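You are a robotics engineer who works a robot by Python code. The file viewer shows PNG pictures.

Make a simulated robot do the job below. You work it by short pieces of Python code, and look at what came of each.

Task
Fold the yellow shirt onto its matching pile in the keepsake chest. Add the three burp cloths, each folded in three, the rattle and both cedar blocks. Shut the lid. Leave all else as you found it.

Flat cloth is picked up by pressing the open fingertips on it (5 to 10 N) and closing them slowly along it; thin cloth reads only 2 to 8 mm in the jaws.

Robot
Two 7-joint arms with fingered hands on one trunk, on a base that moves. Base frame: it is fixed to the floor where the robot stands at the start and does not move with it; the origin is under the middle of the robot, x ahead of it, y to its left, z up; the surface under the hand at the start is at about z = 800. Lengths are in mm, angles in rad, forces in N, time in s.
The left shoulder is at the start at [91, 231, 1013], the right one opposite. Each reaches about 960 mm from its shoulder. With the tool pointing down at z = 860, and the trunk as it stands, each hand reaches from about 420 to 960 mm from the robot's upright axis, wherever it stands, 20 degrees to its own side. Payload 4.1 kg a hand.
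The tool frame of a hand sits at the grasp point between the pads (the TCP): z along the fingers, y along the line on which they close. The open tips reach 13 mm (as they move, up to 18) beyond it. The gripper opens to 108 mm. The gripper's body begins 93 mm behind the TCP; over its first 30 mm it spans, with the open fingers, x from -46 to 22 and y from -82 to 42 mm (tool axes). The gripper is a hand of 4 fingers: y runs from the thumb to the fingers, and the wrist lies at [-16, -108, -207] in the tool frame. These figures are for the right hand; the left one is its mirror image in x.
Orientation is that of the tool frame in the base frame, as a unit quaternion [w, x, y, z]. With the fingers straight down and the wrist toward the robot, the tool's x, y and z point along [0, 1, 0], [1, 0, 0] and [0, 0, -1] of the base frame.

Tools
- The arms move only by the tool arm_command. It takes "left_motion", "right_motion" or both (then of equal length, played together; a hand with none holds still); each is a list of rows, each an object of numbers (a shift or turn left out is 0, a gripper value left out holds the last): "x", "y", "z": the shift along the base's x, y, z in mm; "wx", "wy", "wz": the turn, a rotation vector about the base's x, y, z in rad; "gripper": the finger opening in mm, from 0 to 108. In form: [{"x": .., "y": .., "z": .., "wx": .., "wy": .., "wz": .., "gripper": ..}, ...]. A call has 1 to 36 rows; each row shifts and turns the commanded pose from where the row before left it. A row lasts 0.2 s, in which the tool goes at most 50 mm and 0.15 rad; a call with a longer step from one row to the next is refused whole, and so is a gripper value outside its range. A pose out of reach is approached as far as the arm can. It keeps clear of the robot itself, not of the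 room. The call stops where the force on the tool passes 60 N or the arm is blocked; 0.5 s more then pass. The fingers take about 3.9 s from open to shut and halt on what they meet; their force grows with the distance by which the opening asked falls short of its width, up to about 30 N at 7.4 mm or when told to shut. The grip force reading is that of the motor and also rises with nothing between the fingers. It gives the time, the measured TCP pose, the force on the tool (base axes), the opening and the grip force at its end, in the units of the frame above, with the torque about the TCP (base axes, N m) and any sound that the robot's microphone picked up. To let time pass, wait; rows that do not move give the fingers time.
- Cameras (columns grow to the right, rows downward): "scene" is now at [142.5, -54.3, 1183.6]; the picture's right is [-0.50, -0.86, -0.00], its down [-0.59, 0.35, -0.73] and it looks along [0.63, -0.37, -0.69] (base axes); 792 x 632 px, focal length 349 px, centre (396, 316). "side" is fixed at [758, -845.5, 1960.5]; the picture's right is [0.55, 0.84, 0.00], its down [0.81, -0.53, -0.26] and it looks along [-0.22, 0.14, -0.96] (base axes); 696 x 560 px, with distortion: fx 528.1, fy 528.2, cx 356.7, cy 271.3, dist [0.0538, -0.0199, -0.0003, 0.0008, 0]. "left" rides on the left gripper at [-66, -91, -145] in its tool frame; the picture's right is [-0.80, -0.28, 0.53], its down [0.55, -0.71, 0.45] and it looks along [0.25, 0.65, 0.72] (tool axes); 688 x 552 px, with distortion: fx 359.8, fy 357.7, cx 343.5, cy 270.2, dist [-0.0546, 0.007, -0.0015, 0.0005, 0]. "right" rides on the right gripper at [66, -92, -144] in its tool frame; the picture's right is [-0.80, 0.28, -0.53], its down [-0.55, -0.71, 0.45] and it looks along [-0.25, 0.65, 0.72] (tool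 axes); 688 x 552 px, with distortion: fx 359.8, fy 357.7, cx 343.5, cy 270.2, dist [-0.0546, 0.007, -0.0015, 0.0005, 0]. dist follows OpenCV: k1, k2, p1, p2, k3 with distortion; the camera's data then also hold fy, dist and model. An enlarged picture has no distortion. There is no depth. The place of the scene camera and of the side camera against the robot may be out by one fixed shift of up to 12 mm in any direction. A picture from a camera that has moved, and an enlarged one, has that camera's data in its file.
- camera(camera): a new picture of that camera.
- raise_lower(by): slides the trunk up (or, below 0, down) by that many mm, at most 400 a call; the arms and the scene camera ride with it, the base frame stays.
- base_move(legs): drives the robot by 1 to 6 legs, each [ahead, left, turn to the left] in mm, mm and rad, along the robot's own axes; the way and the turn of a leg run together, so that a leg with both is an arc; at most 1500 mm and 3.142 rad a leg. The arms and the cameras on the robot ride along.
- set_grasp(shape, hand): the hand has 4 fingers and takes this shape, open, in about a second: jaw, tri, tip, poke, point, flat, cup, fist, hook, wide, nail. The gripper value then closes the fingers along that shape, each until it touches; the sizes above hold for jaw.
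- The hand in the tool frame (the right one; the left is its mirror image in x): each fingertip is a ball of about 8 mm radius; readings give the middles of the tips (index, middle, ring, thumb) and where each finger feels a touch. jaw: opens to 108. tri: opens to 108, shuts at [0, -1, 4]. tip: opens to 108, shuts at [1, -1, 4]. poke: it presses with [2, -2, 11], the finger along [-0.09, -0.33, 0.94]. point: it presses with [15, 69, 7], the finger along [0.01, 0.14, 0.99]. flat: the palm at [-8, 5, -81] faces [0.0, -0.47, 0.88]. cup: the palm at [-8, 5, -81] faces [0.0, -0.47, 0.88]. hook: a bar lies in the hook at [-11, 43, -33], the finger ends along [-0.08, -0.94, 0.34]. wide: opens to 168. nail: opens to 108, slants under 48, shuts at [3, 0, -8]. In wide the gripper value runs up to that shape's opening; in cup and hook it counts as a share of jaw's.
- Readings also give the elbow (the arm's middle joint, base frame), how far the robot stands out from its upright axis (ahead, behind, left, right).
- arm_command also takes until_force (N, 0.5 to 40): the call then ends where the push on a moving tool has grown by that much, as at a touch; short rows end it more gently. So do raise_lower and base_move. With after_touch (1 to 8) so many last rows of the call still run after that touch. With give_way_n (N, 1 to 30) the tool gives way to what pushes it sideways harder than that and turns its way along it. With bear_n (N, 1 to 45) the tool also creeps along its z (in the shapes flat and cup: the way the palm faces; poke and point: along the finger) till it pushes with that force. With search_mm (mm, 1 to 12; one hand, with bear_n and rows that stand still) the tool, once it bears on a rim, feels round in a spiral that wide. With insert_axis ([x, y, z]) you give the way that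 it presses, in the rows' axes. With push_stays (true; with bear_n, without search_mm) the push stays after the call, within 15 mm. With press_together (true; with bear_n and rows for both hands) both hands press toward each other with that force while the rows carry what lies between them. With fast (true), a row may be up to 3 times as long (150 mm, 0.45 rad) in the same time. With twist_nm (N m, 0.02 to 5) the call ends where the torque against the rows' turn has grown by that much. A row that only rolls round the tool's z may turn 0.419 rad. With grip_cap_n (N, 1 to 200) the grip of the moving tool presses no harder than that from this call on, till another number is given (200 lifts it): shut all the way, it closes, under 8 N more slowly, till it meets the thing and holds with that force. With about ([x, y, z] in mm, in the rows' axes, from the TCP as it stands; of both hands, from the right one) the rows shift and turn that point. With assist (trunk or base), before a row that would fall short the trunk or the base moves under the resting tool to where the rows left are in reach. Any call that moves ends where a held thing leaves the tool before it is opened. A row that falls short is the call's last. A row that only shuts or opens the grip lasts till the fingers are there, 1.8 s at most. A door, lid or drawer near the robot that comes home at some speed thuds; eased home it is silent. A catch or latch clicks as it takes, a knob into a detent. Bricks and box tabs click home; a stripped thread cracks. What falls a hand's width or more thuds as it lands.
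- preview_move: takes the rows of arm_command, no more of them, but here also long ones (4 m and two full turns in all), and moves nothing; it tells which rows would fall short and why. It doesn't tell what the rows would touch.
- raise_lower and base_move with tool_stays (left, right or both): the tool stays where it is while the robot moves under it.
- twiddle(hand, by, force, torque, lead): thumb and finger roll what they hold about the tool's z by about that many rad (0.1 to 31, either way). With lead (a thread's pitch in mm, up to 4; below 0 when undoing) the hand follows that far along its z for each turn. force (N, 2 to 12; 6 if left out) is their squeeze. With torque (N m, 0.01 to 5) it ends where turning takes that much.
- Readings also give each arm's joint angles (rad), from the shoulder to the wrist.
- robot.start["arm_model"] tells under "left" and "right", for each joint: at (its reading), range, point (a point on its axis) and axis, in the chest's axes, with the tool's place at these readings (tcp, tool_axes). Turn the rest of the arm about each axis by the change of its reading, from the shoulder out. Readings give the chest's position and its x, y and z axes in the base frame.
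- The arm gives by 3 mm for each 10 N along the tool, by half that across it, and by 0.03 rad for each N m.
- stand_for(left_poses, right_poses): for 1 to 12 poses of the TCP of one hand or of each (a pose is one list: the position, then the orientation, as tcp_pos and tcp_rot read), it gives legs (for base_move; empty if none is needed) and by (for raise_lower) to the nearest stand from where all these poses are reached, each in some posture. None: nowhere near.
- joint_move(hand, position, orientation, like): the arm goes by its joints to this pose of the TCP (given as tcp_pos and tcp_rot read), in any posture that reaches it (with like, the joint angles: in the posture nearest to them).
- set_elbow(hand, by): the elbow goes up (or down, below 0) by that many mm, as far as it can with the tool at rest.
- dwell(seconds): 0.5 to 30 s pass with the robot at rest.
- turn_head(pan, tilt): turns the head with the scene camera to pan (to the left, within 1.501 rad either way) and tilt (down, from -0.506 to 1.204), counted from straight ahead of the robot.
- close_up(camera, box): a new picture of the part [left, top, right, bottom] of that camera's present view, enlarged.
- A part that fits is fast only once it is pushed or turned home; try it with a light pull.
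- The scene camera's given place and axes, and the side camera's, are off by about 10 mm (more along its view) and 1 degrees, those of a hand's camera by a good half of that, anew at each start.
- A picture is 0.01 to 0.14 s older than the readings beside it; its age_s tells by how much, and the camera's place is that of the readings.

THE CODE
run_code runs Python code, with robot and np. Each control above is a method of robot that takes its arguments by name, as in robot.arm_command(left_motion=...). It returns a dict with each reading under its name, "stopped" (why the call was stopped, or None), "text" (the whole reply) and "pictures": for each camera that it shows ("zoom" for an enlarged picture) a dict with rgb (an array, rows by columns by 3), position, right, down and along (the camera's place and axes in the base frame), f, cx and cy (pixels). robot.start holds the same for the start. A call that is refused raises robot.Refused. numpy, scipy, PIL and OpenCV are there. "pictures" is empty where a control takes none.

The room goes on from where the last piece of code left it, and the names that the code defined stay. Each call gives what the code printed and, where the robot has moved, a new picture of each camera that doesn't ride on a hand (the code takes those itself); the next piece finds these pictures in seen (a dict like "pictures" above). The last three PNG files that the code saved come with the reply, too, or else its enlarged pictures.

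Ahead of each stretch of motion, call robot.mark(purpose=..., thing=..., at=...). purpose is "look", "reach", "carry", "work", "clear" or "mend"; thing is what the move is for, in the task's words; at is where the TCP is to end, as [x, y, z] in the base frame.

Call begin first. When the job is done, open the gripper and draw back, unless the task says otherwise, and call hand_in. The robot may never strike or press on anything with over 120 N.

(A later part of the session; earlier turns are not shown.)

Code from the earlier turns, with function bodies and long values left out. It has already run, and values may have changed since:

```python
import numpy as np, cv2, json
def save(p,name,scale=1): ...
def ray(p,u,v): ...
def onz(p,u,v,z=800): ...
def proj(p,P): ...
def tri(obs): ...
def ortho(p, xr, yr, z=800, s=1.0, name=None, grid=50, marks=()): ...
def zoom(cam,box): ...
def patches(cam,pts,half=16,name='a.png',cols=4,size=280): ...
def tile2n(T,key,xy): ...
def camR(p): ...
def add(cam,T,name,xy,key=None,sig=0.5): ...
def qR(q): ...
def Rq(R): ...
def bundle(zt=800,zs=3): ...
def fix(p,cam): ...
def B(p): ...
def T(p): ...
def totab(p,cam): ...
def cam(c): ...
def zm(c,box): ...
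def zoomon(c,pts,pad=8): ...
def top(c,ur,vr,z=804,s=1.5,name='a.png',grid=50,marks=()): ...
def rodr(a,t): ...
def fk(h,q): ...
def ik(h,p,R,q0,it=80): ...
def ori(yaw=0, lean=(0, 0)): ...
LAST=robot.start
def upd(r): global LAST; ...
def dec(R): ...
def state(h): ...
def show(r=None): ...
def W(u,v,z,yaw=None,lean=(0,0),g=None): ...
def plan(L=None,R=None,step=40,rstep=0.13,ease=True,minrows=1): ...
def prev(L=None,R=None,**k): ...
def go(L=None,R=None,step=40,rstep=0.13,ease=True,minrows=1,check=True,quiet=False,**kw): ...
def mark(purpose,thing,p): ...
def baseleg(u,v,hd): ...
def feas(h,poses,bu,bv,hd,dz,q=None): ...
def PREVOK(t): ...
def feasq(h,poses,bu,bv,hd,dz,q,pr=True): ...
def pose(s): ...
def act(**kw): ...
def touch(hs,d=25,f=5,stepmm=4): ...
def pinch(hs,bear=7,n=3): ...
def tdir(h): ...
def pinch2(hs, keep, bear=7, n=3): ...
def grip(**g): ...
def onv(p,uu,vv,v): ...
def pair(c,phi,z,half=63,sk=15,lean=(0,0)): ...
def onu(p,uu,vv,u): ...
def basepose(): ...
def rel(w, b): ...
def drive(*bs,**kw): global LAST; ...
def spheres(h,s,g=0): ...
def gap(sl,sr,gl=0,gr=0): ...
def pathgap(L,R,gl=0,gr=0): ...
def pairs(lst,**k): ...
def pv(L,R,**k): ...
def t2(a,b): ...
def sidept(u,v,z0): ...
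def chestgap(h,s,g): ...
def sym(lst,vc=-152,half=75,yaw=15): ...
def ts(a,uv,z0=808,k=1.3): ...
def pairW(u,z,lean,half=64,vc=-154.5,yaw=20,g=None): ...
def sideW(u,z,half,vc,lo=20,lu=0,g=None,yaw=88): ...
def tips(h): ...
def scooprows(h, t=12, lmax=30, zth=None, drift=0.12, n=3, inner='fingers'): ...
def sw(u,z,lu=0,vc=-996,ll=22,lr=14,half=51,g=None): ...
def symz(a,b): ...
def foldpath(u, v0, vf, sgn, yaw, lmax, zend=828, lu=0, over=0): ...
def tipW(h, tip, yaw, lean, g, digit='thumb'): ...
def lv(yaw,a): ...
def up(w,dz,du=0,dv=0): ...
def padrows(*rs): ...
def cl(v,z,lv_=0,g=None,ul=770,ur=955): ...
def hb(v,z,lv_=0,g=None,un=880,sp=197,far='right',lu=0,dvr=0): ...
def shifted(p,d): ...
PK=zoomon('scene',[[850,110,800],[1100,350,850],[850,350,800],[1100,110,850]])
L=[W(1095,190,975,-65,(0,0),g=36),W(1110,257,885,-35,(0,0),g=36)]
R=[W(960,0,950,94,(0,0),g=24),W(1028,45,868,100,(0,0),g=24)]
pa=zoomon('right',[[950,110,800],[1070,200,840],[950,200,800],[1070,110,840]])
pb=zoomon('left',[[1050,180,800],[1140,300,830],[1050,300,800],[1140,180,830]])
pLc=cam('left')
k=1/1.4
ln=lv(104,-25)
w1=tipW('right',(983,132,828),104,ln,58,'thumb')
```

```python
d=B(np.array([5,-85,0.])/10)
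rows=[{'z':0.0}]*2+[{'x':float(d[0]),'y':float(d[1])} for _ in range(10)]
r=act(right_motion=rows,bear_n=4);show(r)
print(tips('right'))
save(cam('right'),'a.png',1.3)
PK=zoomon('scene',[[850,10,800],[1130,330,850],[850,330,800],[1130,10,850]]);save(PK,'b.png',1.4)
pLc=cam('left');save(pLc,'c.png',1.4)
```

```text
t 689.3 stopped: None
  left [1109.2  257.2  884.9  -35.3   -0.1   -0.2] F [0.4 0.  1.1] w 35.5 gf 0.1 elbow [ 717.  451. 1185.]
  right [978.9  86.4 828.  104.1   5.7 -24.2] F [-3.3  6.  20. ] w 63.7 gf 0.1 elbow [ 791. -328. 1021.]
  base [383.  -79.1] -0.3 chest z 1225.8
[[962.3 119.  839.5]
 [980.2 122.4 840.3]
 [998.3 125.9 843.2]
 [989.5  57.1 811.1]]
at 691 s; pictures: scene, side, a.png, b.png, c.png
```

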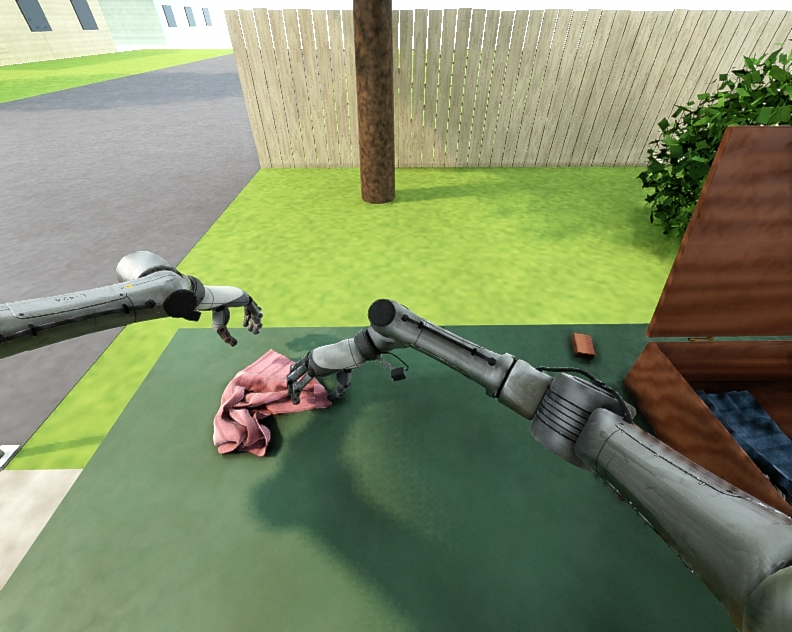

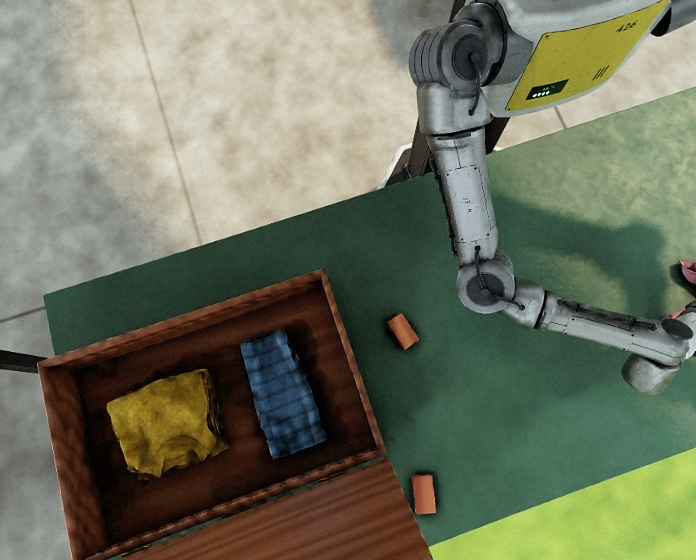

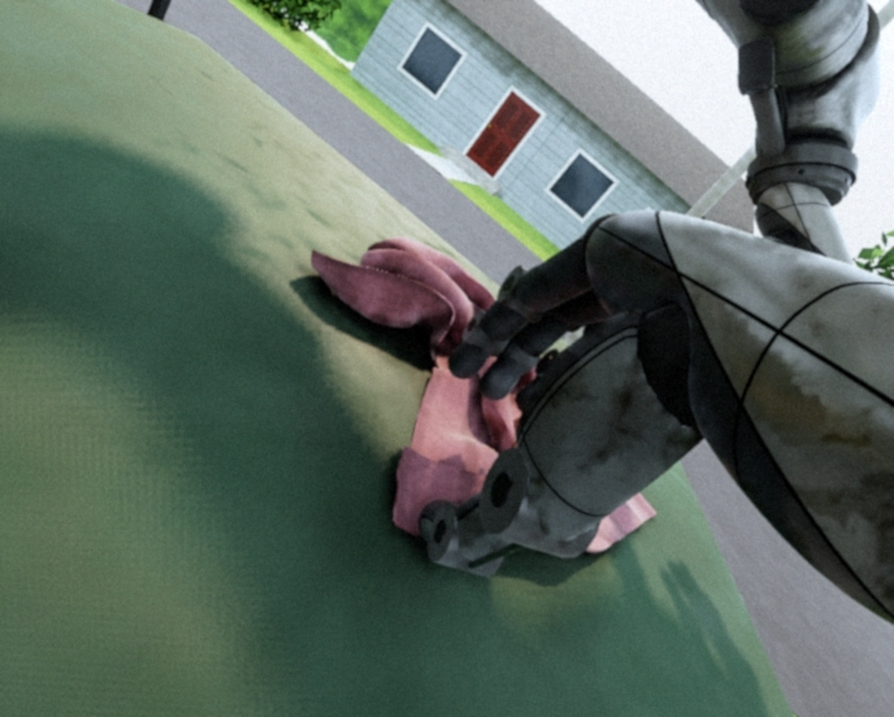

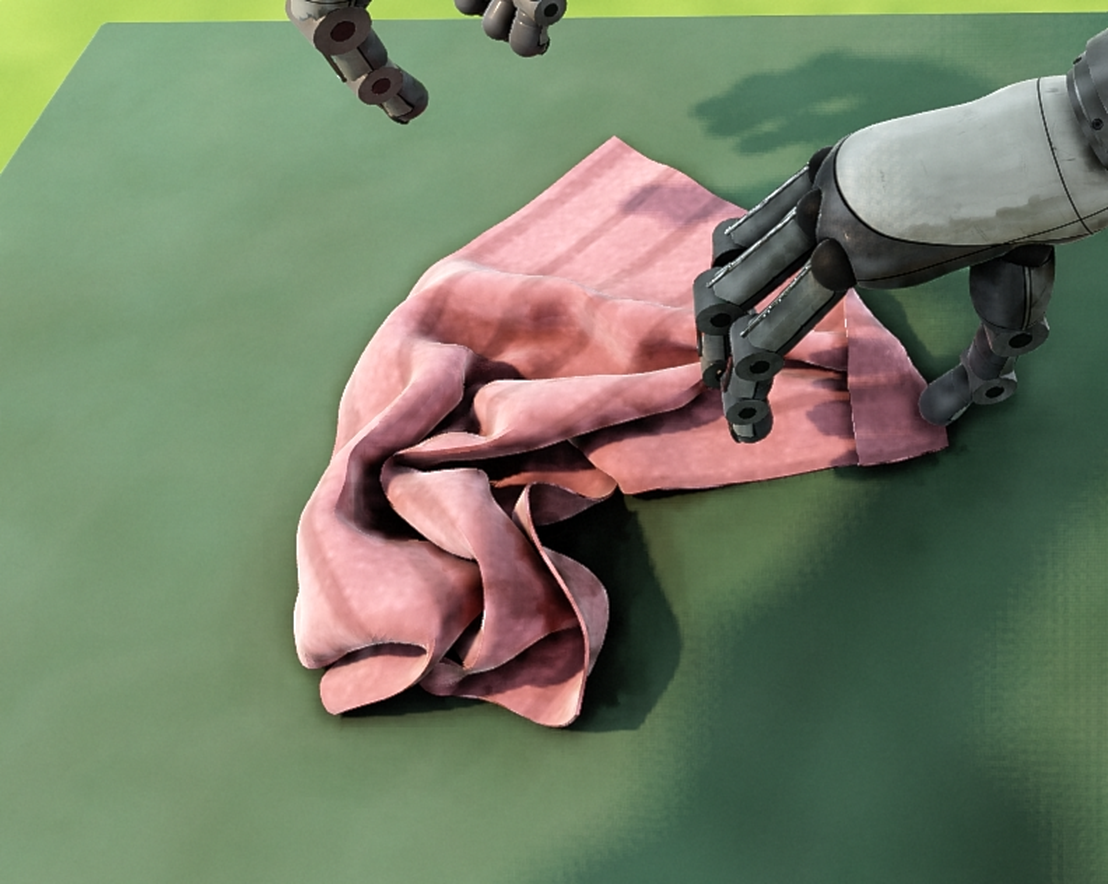

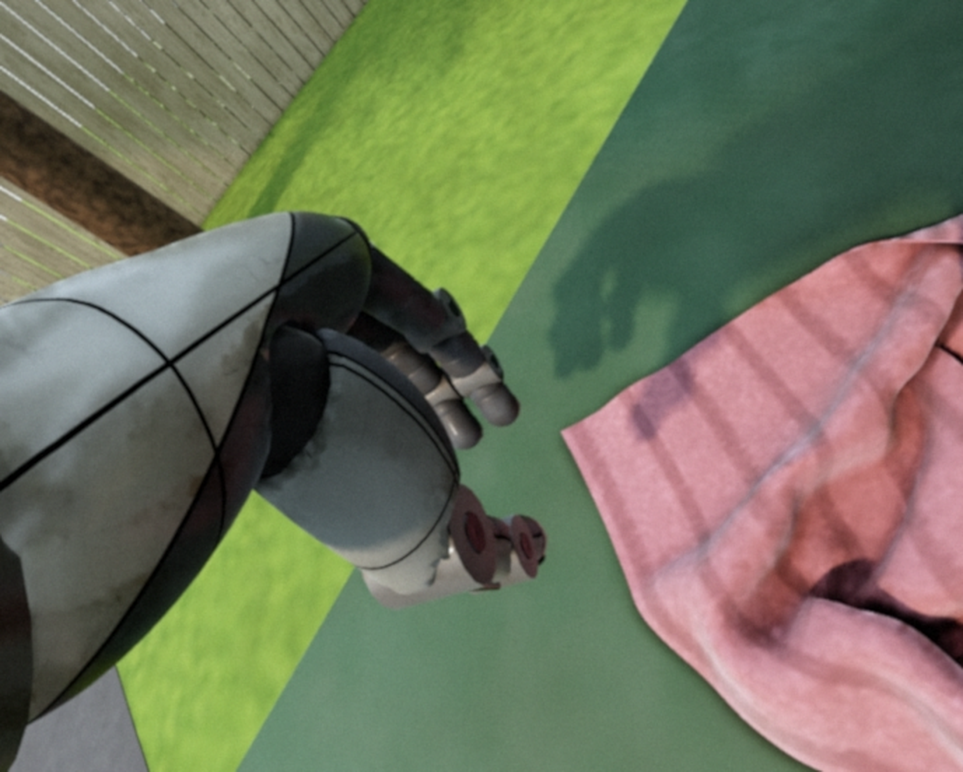

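```python
mark('reach','pink burp cloth',[990,70,856])
go(None,[W(982,80,850,104,lv(104,-20)),W(990,66,858,104,lv(104,-8),g=44)],step=16)
pa=zoomon('right',[[950,30,800],[1060,140,825],[950,140,800],[1060,30,825]]);save(pa,'a.png',1.4)
PK=zoomon('scene',[[950,30,800],[1060,140,825],[950,140,800],[1060,30,825]]);save(PK,'b.png',1.3)
pb=zoomon('side',[[950,30,800],[1060,140,825],[950,140,800],[1060,30,825]]);save(pb,'c.png',1.2)
```

```text
t 692.8 stopped: None
  left [1110.2  257.1  884.6  -35.3   -0.1   -0.2] F [ 0.3 -0.4  1.3] w 35.5 gf 0.1 elbow [ 717.  452. 1186.]
  right [989.9  63.2 849.4 103.9   2.6  -7.9] F [-1.8  1.4 -0.5] w 47.4 gf 0.8 elbow [ 818. -333. 1068.]
  base [383.  -79.2] -0.3 chest z 1225.6
at 693 s; pictures: scene, side, a.png, b.png, c.png
```

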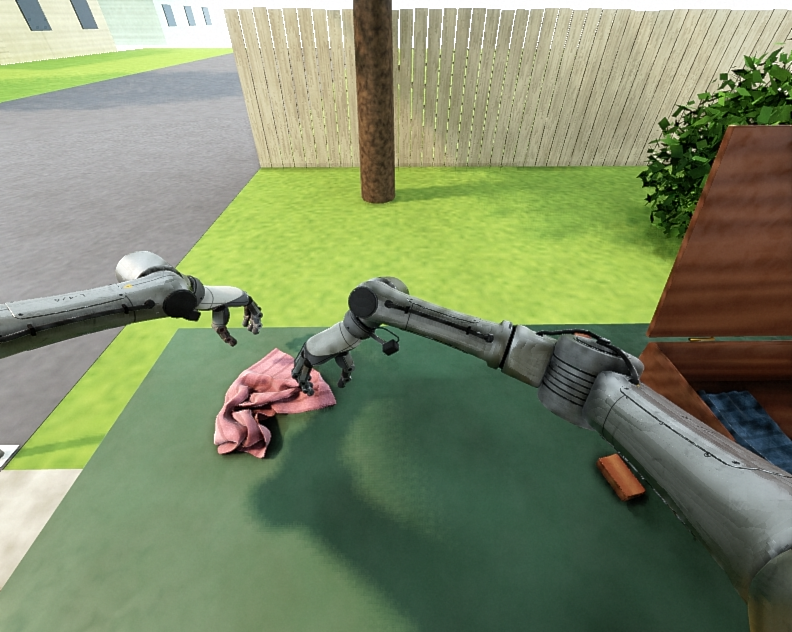

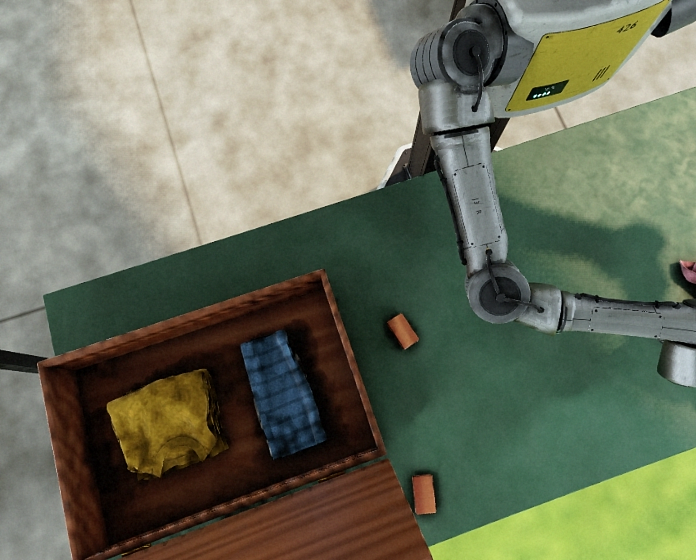

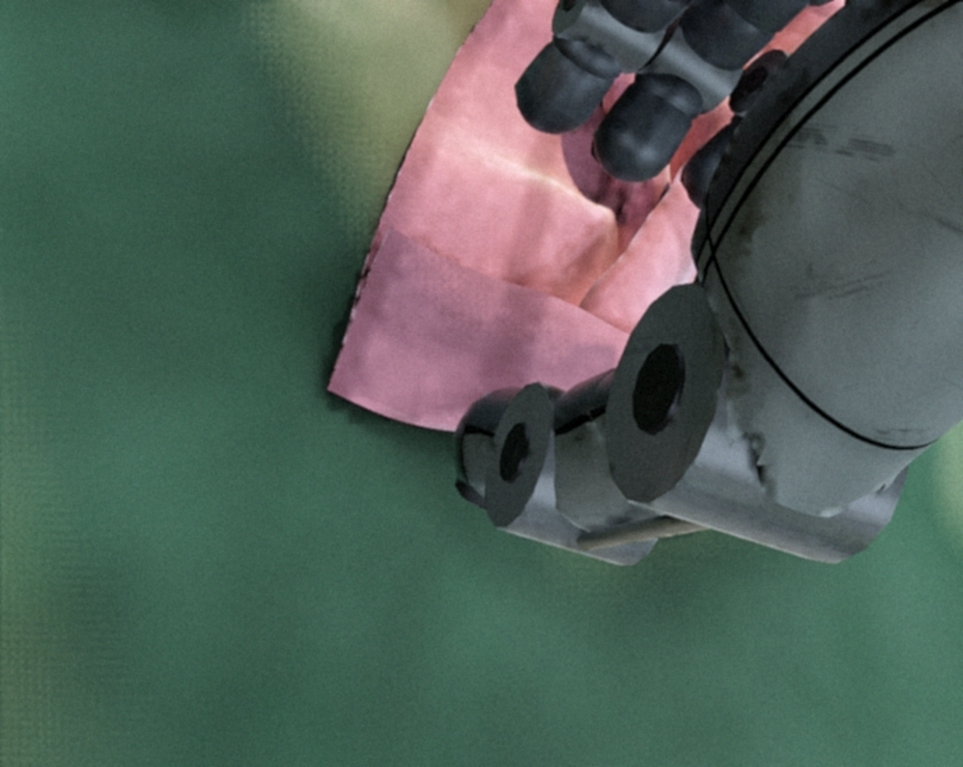

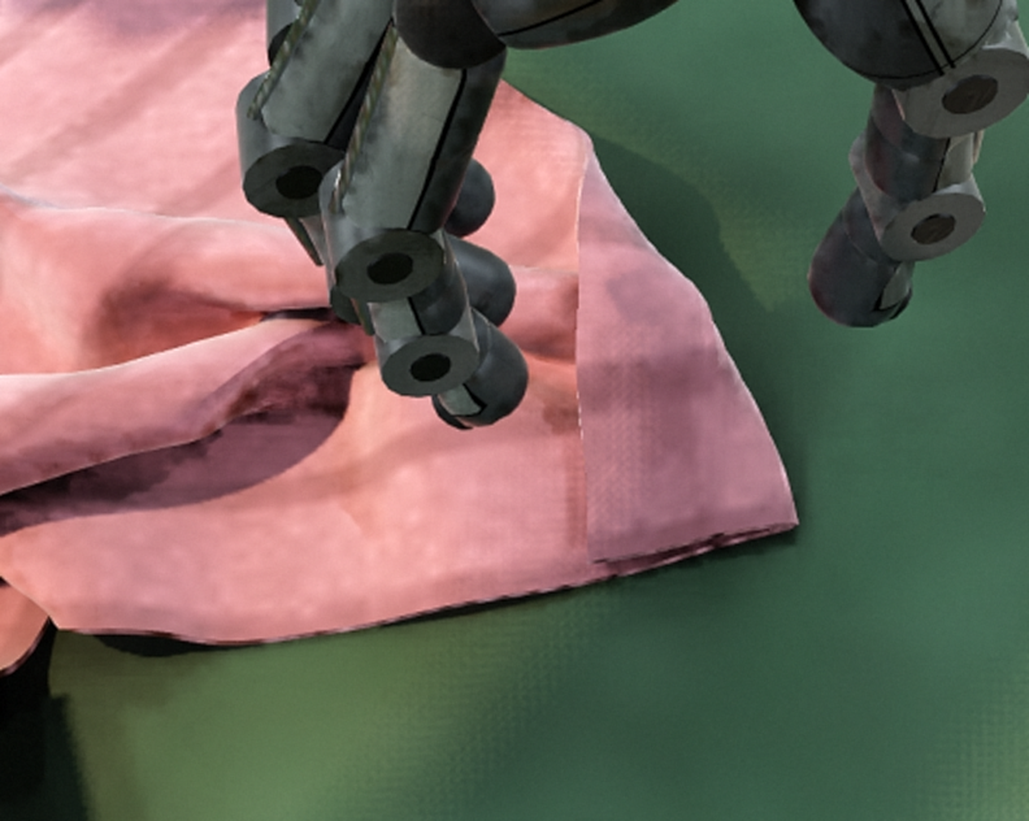

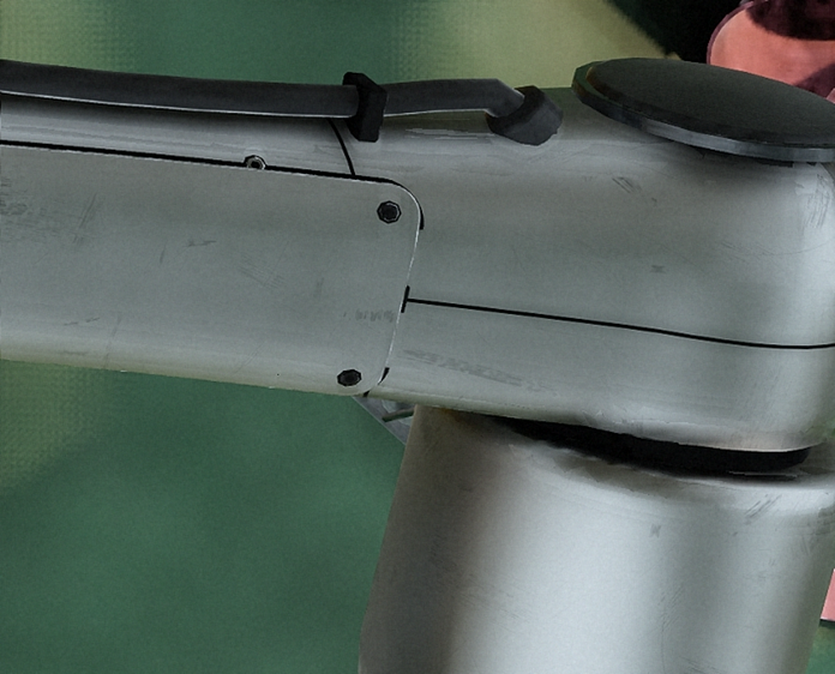

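```python
def epi(p1,x1,y1,p2,poly):
    # best point on the polyline poly in p2 for pixel (x1,y1) of p1
    best=None
    for a,b in zip(poly[:-1],poly[1:]):
        for t in np.linspace(0,1,60):
            q=np.array(a)*(1-t)+np.array(b)*t;X,e=tri([(p1,x1,y1),(p2,q[0],q[1])])
            if best is None or sum(e)<best[1]: best=(X.round(1),sum(e))
    return best
print('corner',tri([(PK,590/1.3,561/1.3),(pa,389/1.4,230/1.4)]))
print('fold',tri([(PK,797/1.3,522/1.3),(pa,328/1.4,390/1.4)]))
poly=[np.array(q)/1.4 for q in ((389,230),(450,260),(510,283),(580,305),(630,332))]
for x,y in ((586,500),(582,440),(578,390),(577,330),(578,280)):
    print(epi(PK,x/1.3,y/1.3,pa,poly))
ortho(PK,(930,1080),(20,170),806,5,'a.png',25,())
ortho(pa,(930,1080),(20,170),806,5,'b.png',25,())
print(tips('right'))
```

```text
corner (array([970.55167062,  70.58622913, 815.37392376]), [0.4, 0.4])
fold (array([979.08924919,  37.66883408, 813.85066449]), [0.6, 0.6])
(array([980.3,  72.1, 818.2]), 0.0)
(array([990. ,  73.8, 821.5]), 0.0)
(array([997.7,  75.1, 825. ]), 0.0)
(array([1006.3,   75.9,  830.2]), 0.0)
(array([1015.1,   76.8,  832.5]), 0.0)
[[ 976.    88.9  849. ]
 [ 992.9   93.3  848.4]
 [1010.4   99.   853.8]
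 [1001.2   31.8  842.6]]
at 693 s; pictures: a.png, b.png
```

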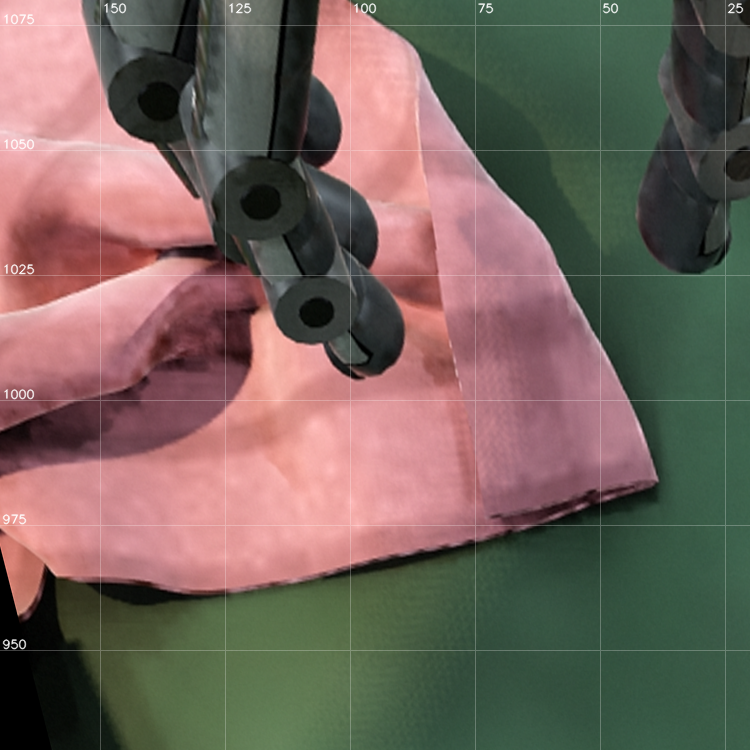

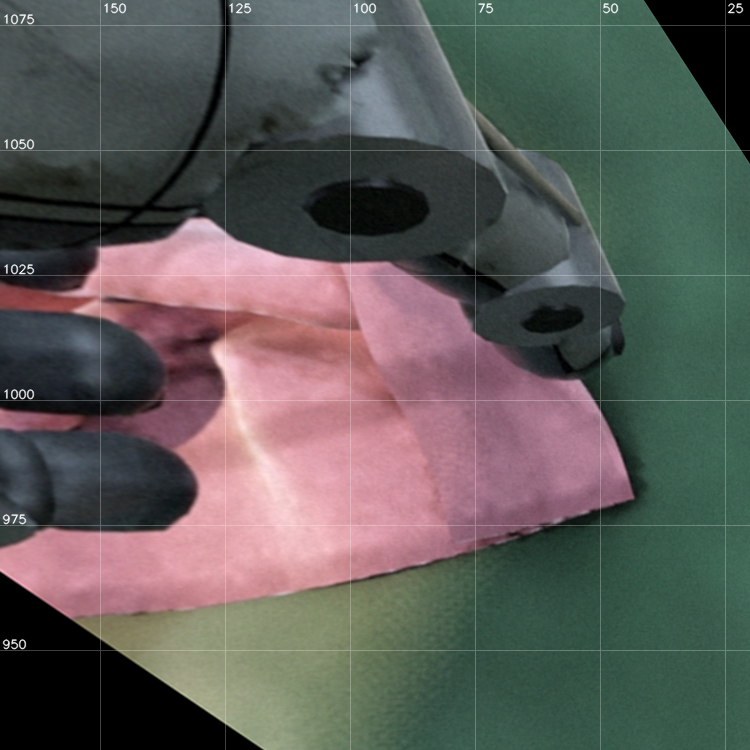

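```python
pLc=cam('left');ortho(pLc,(1010,1170),(100,290),804,5,'a.png',25,())
PK=zoomon('scene',[[1010,100,800],[1170,290,825],[1010,290,800],[1170,100,825]]);ortho(PK,(1010,1170),(100,290),804,5,'b.png',25,())
```

```text
at 693 s; pictures: a.png, b.png
```

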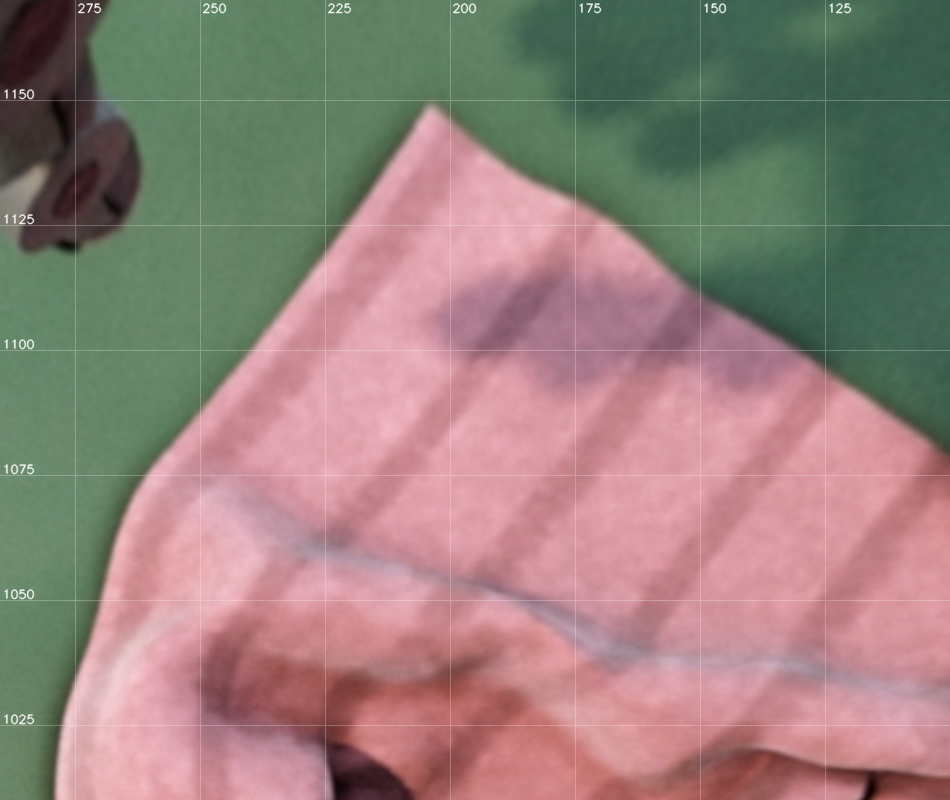

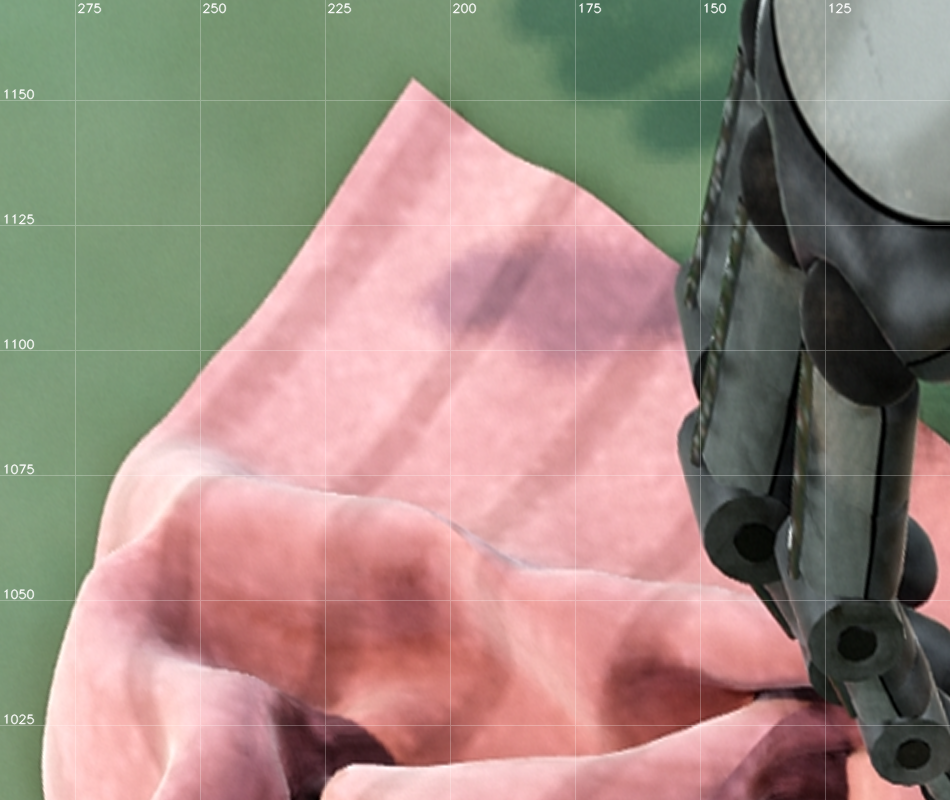

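```python
wl=tipW('left',(1142,179,824),-37,lv(-37,0.8),42,'fingers');wr=tipW('right',(991,30,824),101,lv(101,-6.5),44,'thumb')
L=[up(wl,26),wl];R=[up(wr,16),wr]
print(wl['s'].round(1),wr['s'].round(1),pv(L,R),pathgap(L,R,44,44))
mark('reach','pink burp cloth',wl['s'][:3])
go(L,R,step=24,minrows=4)
r=touch(['left','right'],d=24)
print(tips('left'),tips('right'))
save(cam('left'),'a.png',1.3);save(cam('right'),'b.png',1.3)
PK=zoomon('scene',[[950,10,800],[1060,140,825],[950,140,800],[1060,10,825]]);save(PK,'c.png',1.3)
```

```text
[1118.9  196.4  827.9  -37.     0.6   -0.5] [985.4  58.9 830.9 101.    1.2  -6.4] (4, 'every row is in reach') [(93, 20, 11), (89, 20, 11)]
t 694.3 stopped: None
  left [1119.   196.5  827.9  -36.8    0.7   -0.2] F [ 0.4 -0.5  0.4] w 40.6 gf 0.1 elbow [ 744.  414. 1142.]
  right [984.9  59.3 830.1 101.1   1.   -6.5] F [-0.8  0.1 -0.3] w 43.5 gf 0.0 elbow [ 813. -341. 1058.]
  base [383.  -79.1] -0.3 chest z 1225.6
t 695.8 stopped: stopped in row 5 (right hand): the force on the tool changed by as much as was asked; the commanded pose now lies on the row's line, as far along as the tool got
  left [1119.3  195.7  814.6  -36.8    0.5   -0.2] F [ 0.6 -1.3  0.7] w 40.6 gf 0.1 elbow [ 744.  410. 1134.]
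  right [986.   58.7 816.8 101.1   0.9  -6.4] F [-1.6 -0.   1.9] w 43.5 gf 0.1 elbow [ 810. -336. 1052.]
  base [383.  -79.2] -0.3 chest z 1225.6
  ! right_touch: [-, -, -, [1.5, -33.9, 13.0]]
[[1136.1  171.6  809.8]
 [1148.3  186.9  810.1]
 [1159.3  200.7  814.3]
 [1097.3  215.2  811.8]] [[ 972.8   86.1  816.7]
 [ 989.2   89.4  815.9]
 [1008.1   93.6  820.8]
 [ 993.9   29.6  810.2]]
at 696 s; pictures: scene, side, a.png, b.png, c.png
```

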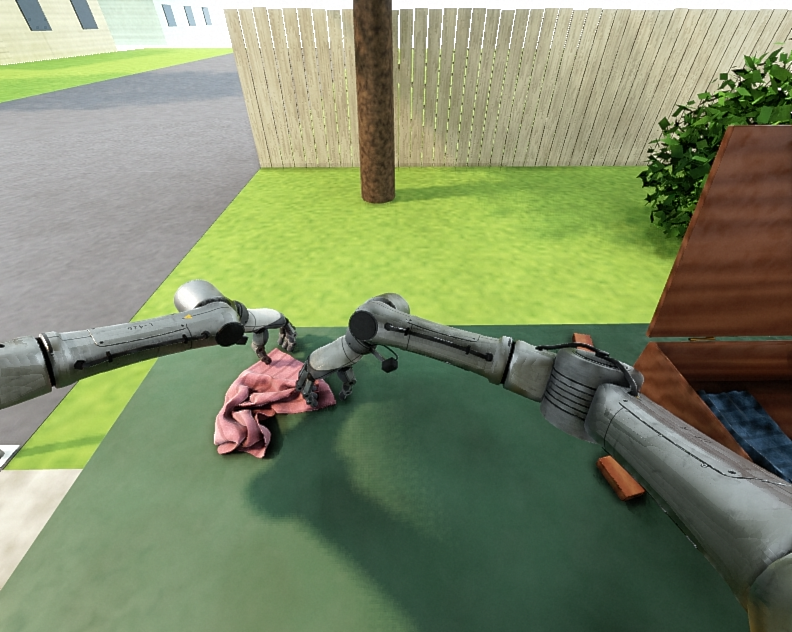

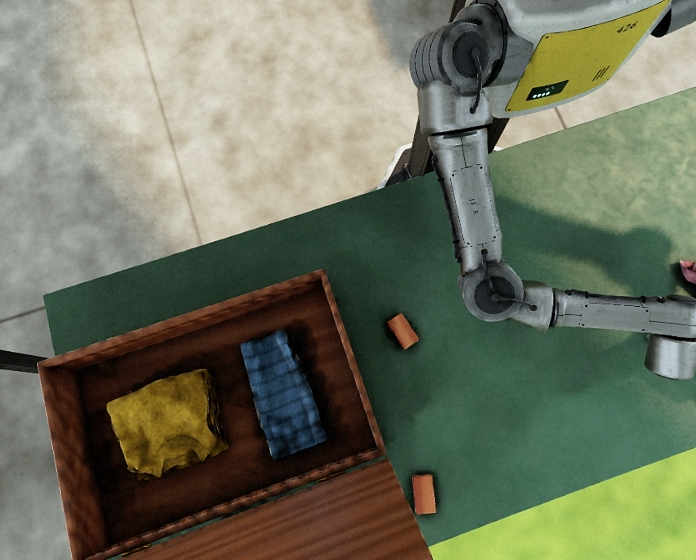

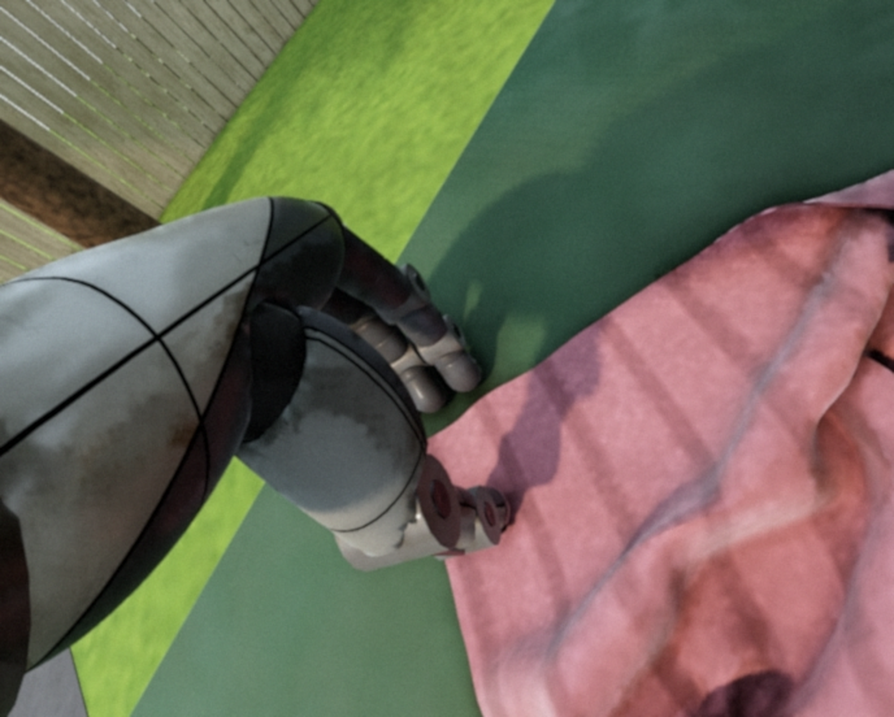

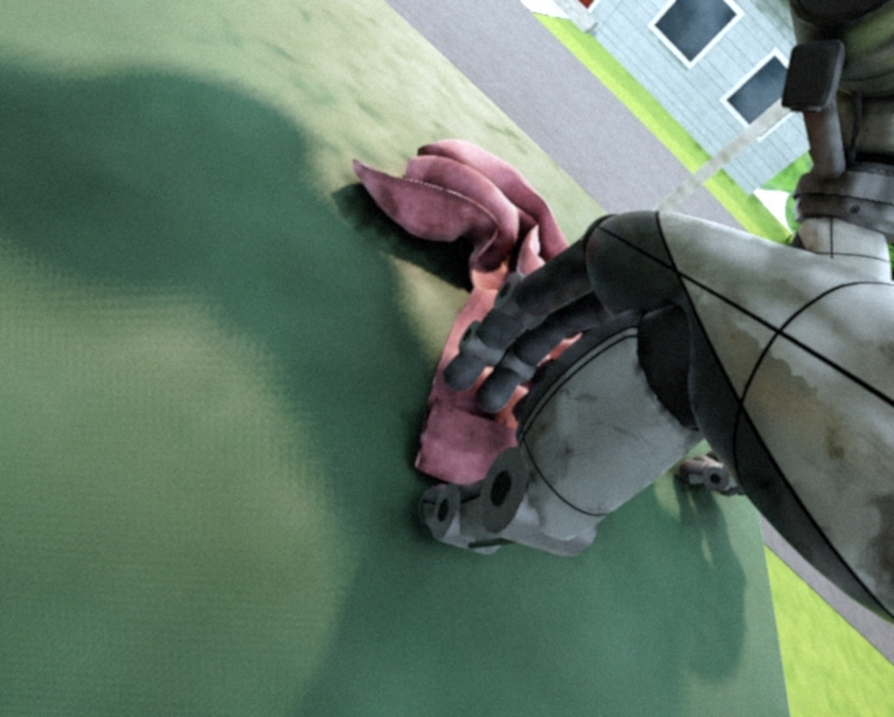

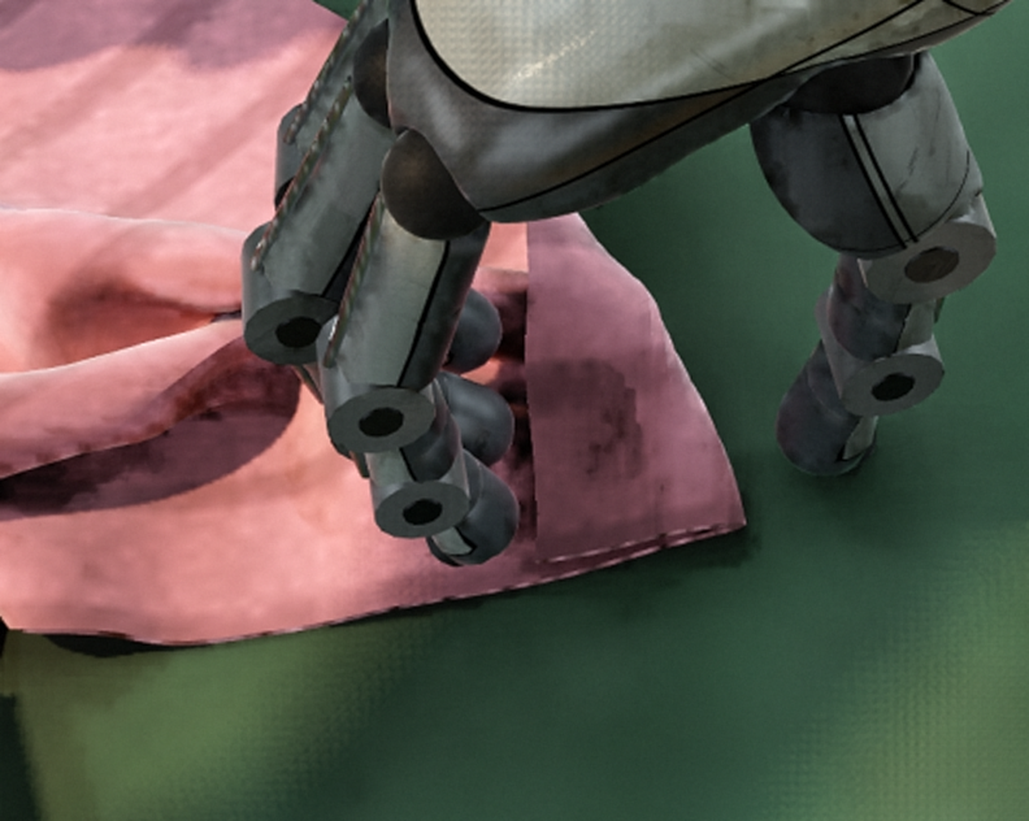

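```python
mark('work','pink burp cloth',[985,25,860])
r=pinch2(['left','right'],{'left':-0.7,'right':-0.9},bear=8)
sl,sr=state('left'),state('right');print(sl.round(1),sr.round(1),np.linalg.norm(sl[:2]-sr[:2]))
PK=zoomon('scene',[[950,10,800],[1060,140,825],[950,140,800],[1060,10,825]]);save(PK,'c.png',1.3)
go([W(sl[0],sl[1]-6,856,-42,(0,0))],[W(sr[0],sr[1]-2,856,104,(0,-2))],step=12)
save(cam('left'),'a.png',1.3);save(cam('right'),'b.png',1.3)
print(LAST['left_fingertips'],LAST['right_fingertips'])
```

```text
t 698.7 stopped: None
  left [1108.   203.3  814.7  -36.8    0.5   -0.2] F [-1.3 -2.   8.9] w 0.0 gf 20.3 elbow [ 735.  420. 1134.]
  right [989.1  40.5 815.2 101.1   0.7  -6.4] F [1.2 2.9 7.6] w 0.0 gf 20.1 elbow [ 808. -349. 1050.]
  base [382.9 -79.1] -0.3 chest z 1225.6
  ! left_touch: [-, [12.2, 1.1, 13.5], -, -]
left [[-6.9, 3.5, 4.5], [7.6, 1.8, 5.2], [27.0, 1.4, 1.0], [-0.6, -10.4, 3.6]] [None, [12.2, 1.1, 13.5], None, None]
right [[9.8, -0.1, 3.0], [-6.8, 4.3, 5.2], [-28.3, 0.6, 0.4], [1.5, -8.4, 3.9]] None
[1108.   203.3  814.7  -36.8    0.5   -0.2] [989.1  40.5 815.2 101.1   0.7  -6.4] 201.5811995201934
t 700.4 stopped: None
  left [1107.9  199.2  852.   -42.1    0.1   -0.4] F [ 1.  -2.1 -0.2] w 0.0 gf 19.9 elbow [ 737.  427. 1158.]
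  right [988.8  38.7 852.8 103.8   0.5  -2.4] F [-0.3  2.1 -0.9] w 0.0 gf 20.0 elbow [ 822. -348. 1077.]
  base [383.  -79.2] -0.3 chest z 1225.6
[[-10.8, 3.8, 5.3], [7.0, 3.2, 5.5], [27.0, 1.4, 1.0], [-1.3, -7.6, 4.1]] [[7.8, 0.4, 3.0], [-6.8, 4.3, 5.2], [-28.3, 0.6, 0.4], [1.5, -8.4, 3.9]]
at 700 s; pictures: scene, side, c.png, a.png, b.png
```

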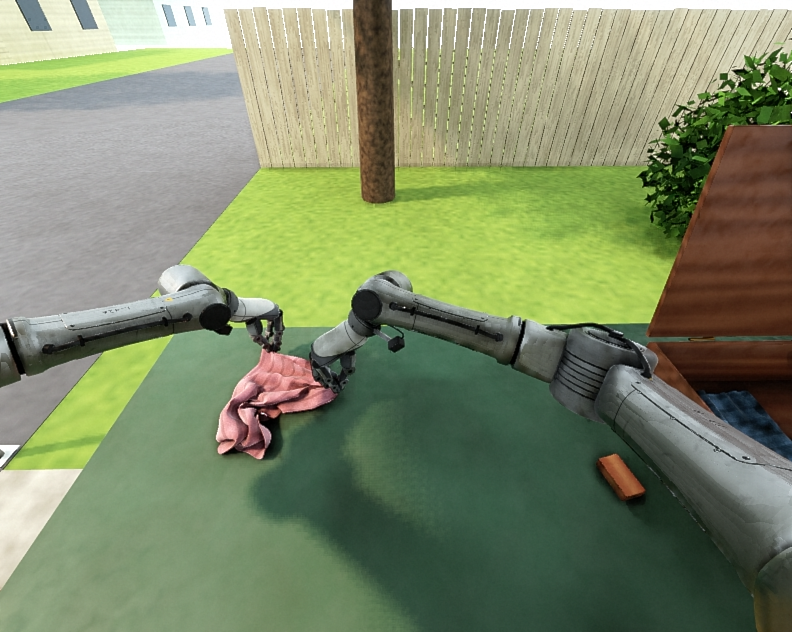

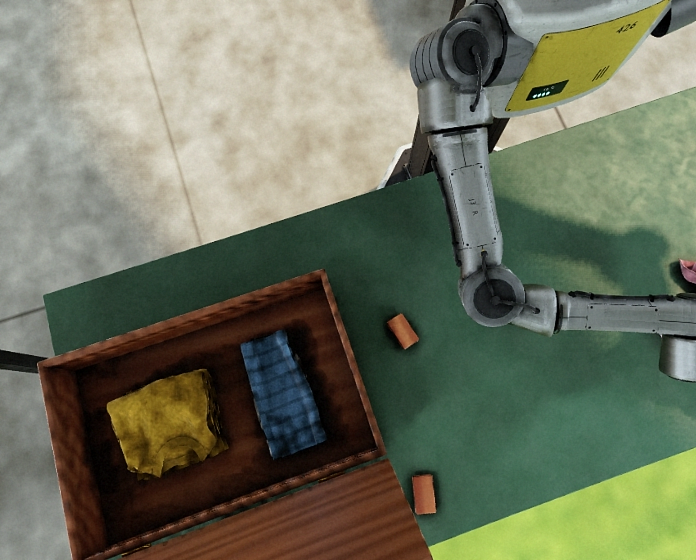

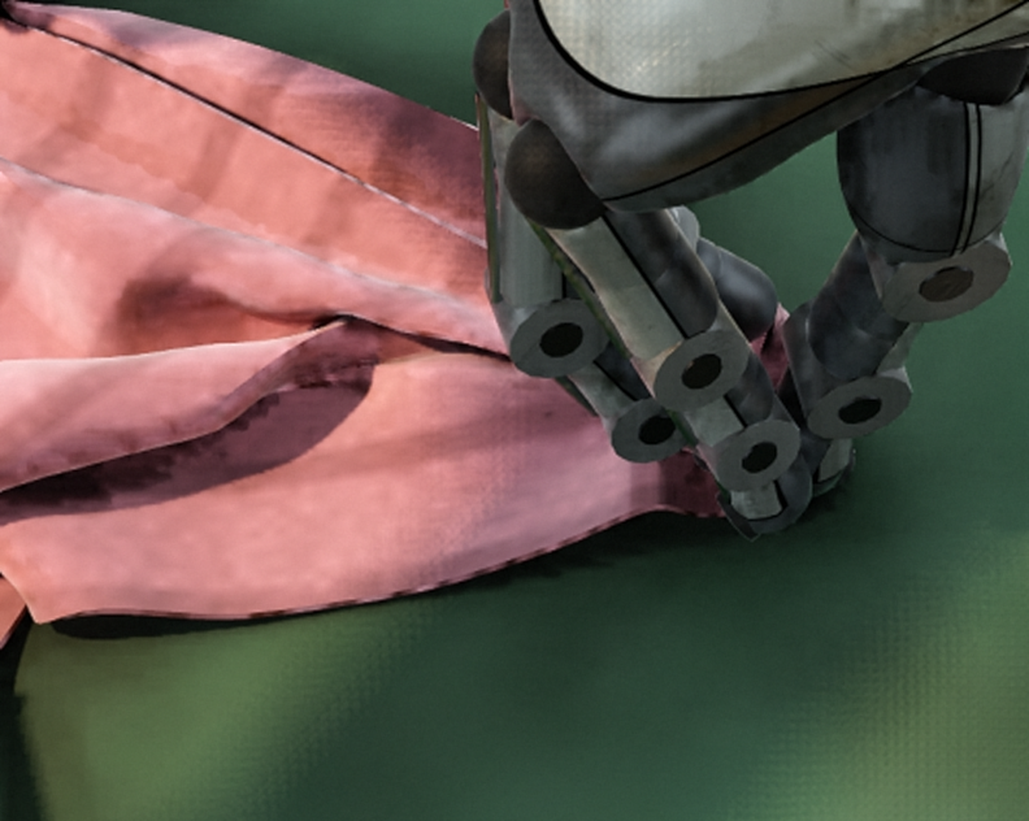

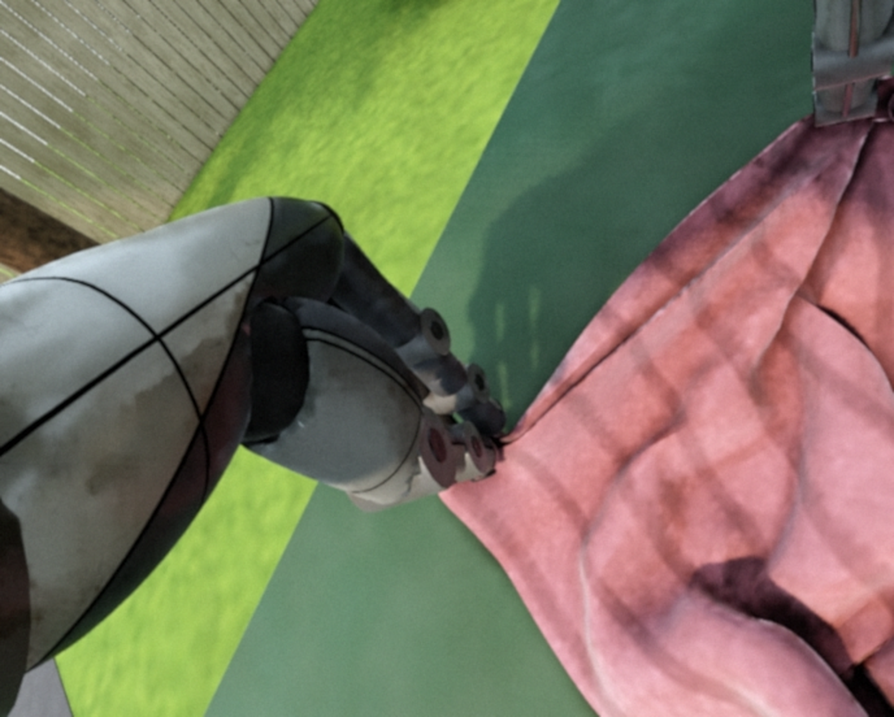

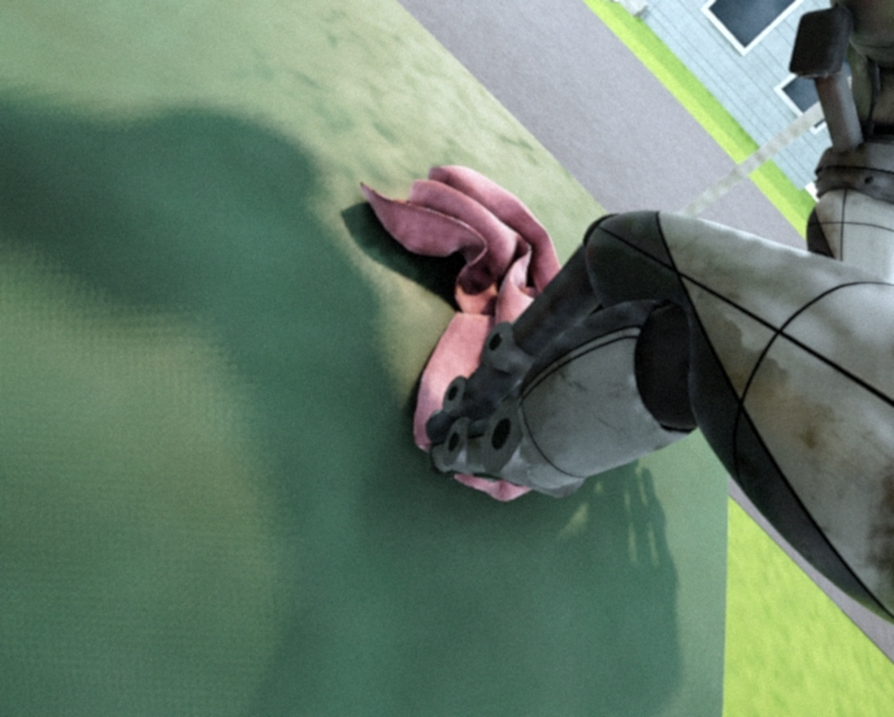

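```python
L=[W(1103,141,960,-62,(0,0)),W(1087,64,1090,-83,(0,0)),W(1083,40,1198,-89,(0,0))]
R=[W(928,39,960,104,(0,0)),W(884,36,1090,95,(0,0)),W(878,40,1198,90,(0,0))]
print(pv(L,R,step=26),pathgap(L,R))
mark('work','pink burp cloth',[878,40,1198])
go(L[:1],R[:1],step=20)
PK=zoomon('scene',[[880,0,800],[1120,300,970],[880,300,800],[1120,0,970]]);save(PK,'c.png',1.3)
save(cam('left'),'a.png',1.3);save(cam('right'),'b.png',1.3)
```

```text
(16, 'every row is in reach') [(102, 20, 11), (100, 20, 11), (100, 20, 11)]
t 702.5 stopped: None
  left [1101.9  140.4  960.   -62.3    0.2    0.2] F [ 1.5 -1.   0. ] w 0.0 gf 20.1 elbow [ 763.  410. 1209.]
  right [927.6  38.4 960.4 104.   -0.1   0.2] F [-1.   1.6 -0.6] w 0.0 gf 19.7 elbow [ 837. -379. 1126.]
  base [383.  -79.1] -0.3 chest z 1225.7
at 703 s; pictures: scene, side, c.png, a.png, b.png
```

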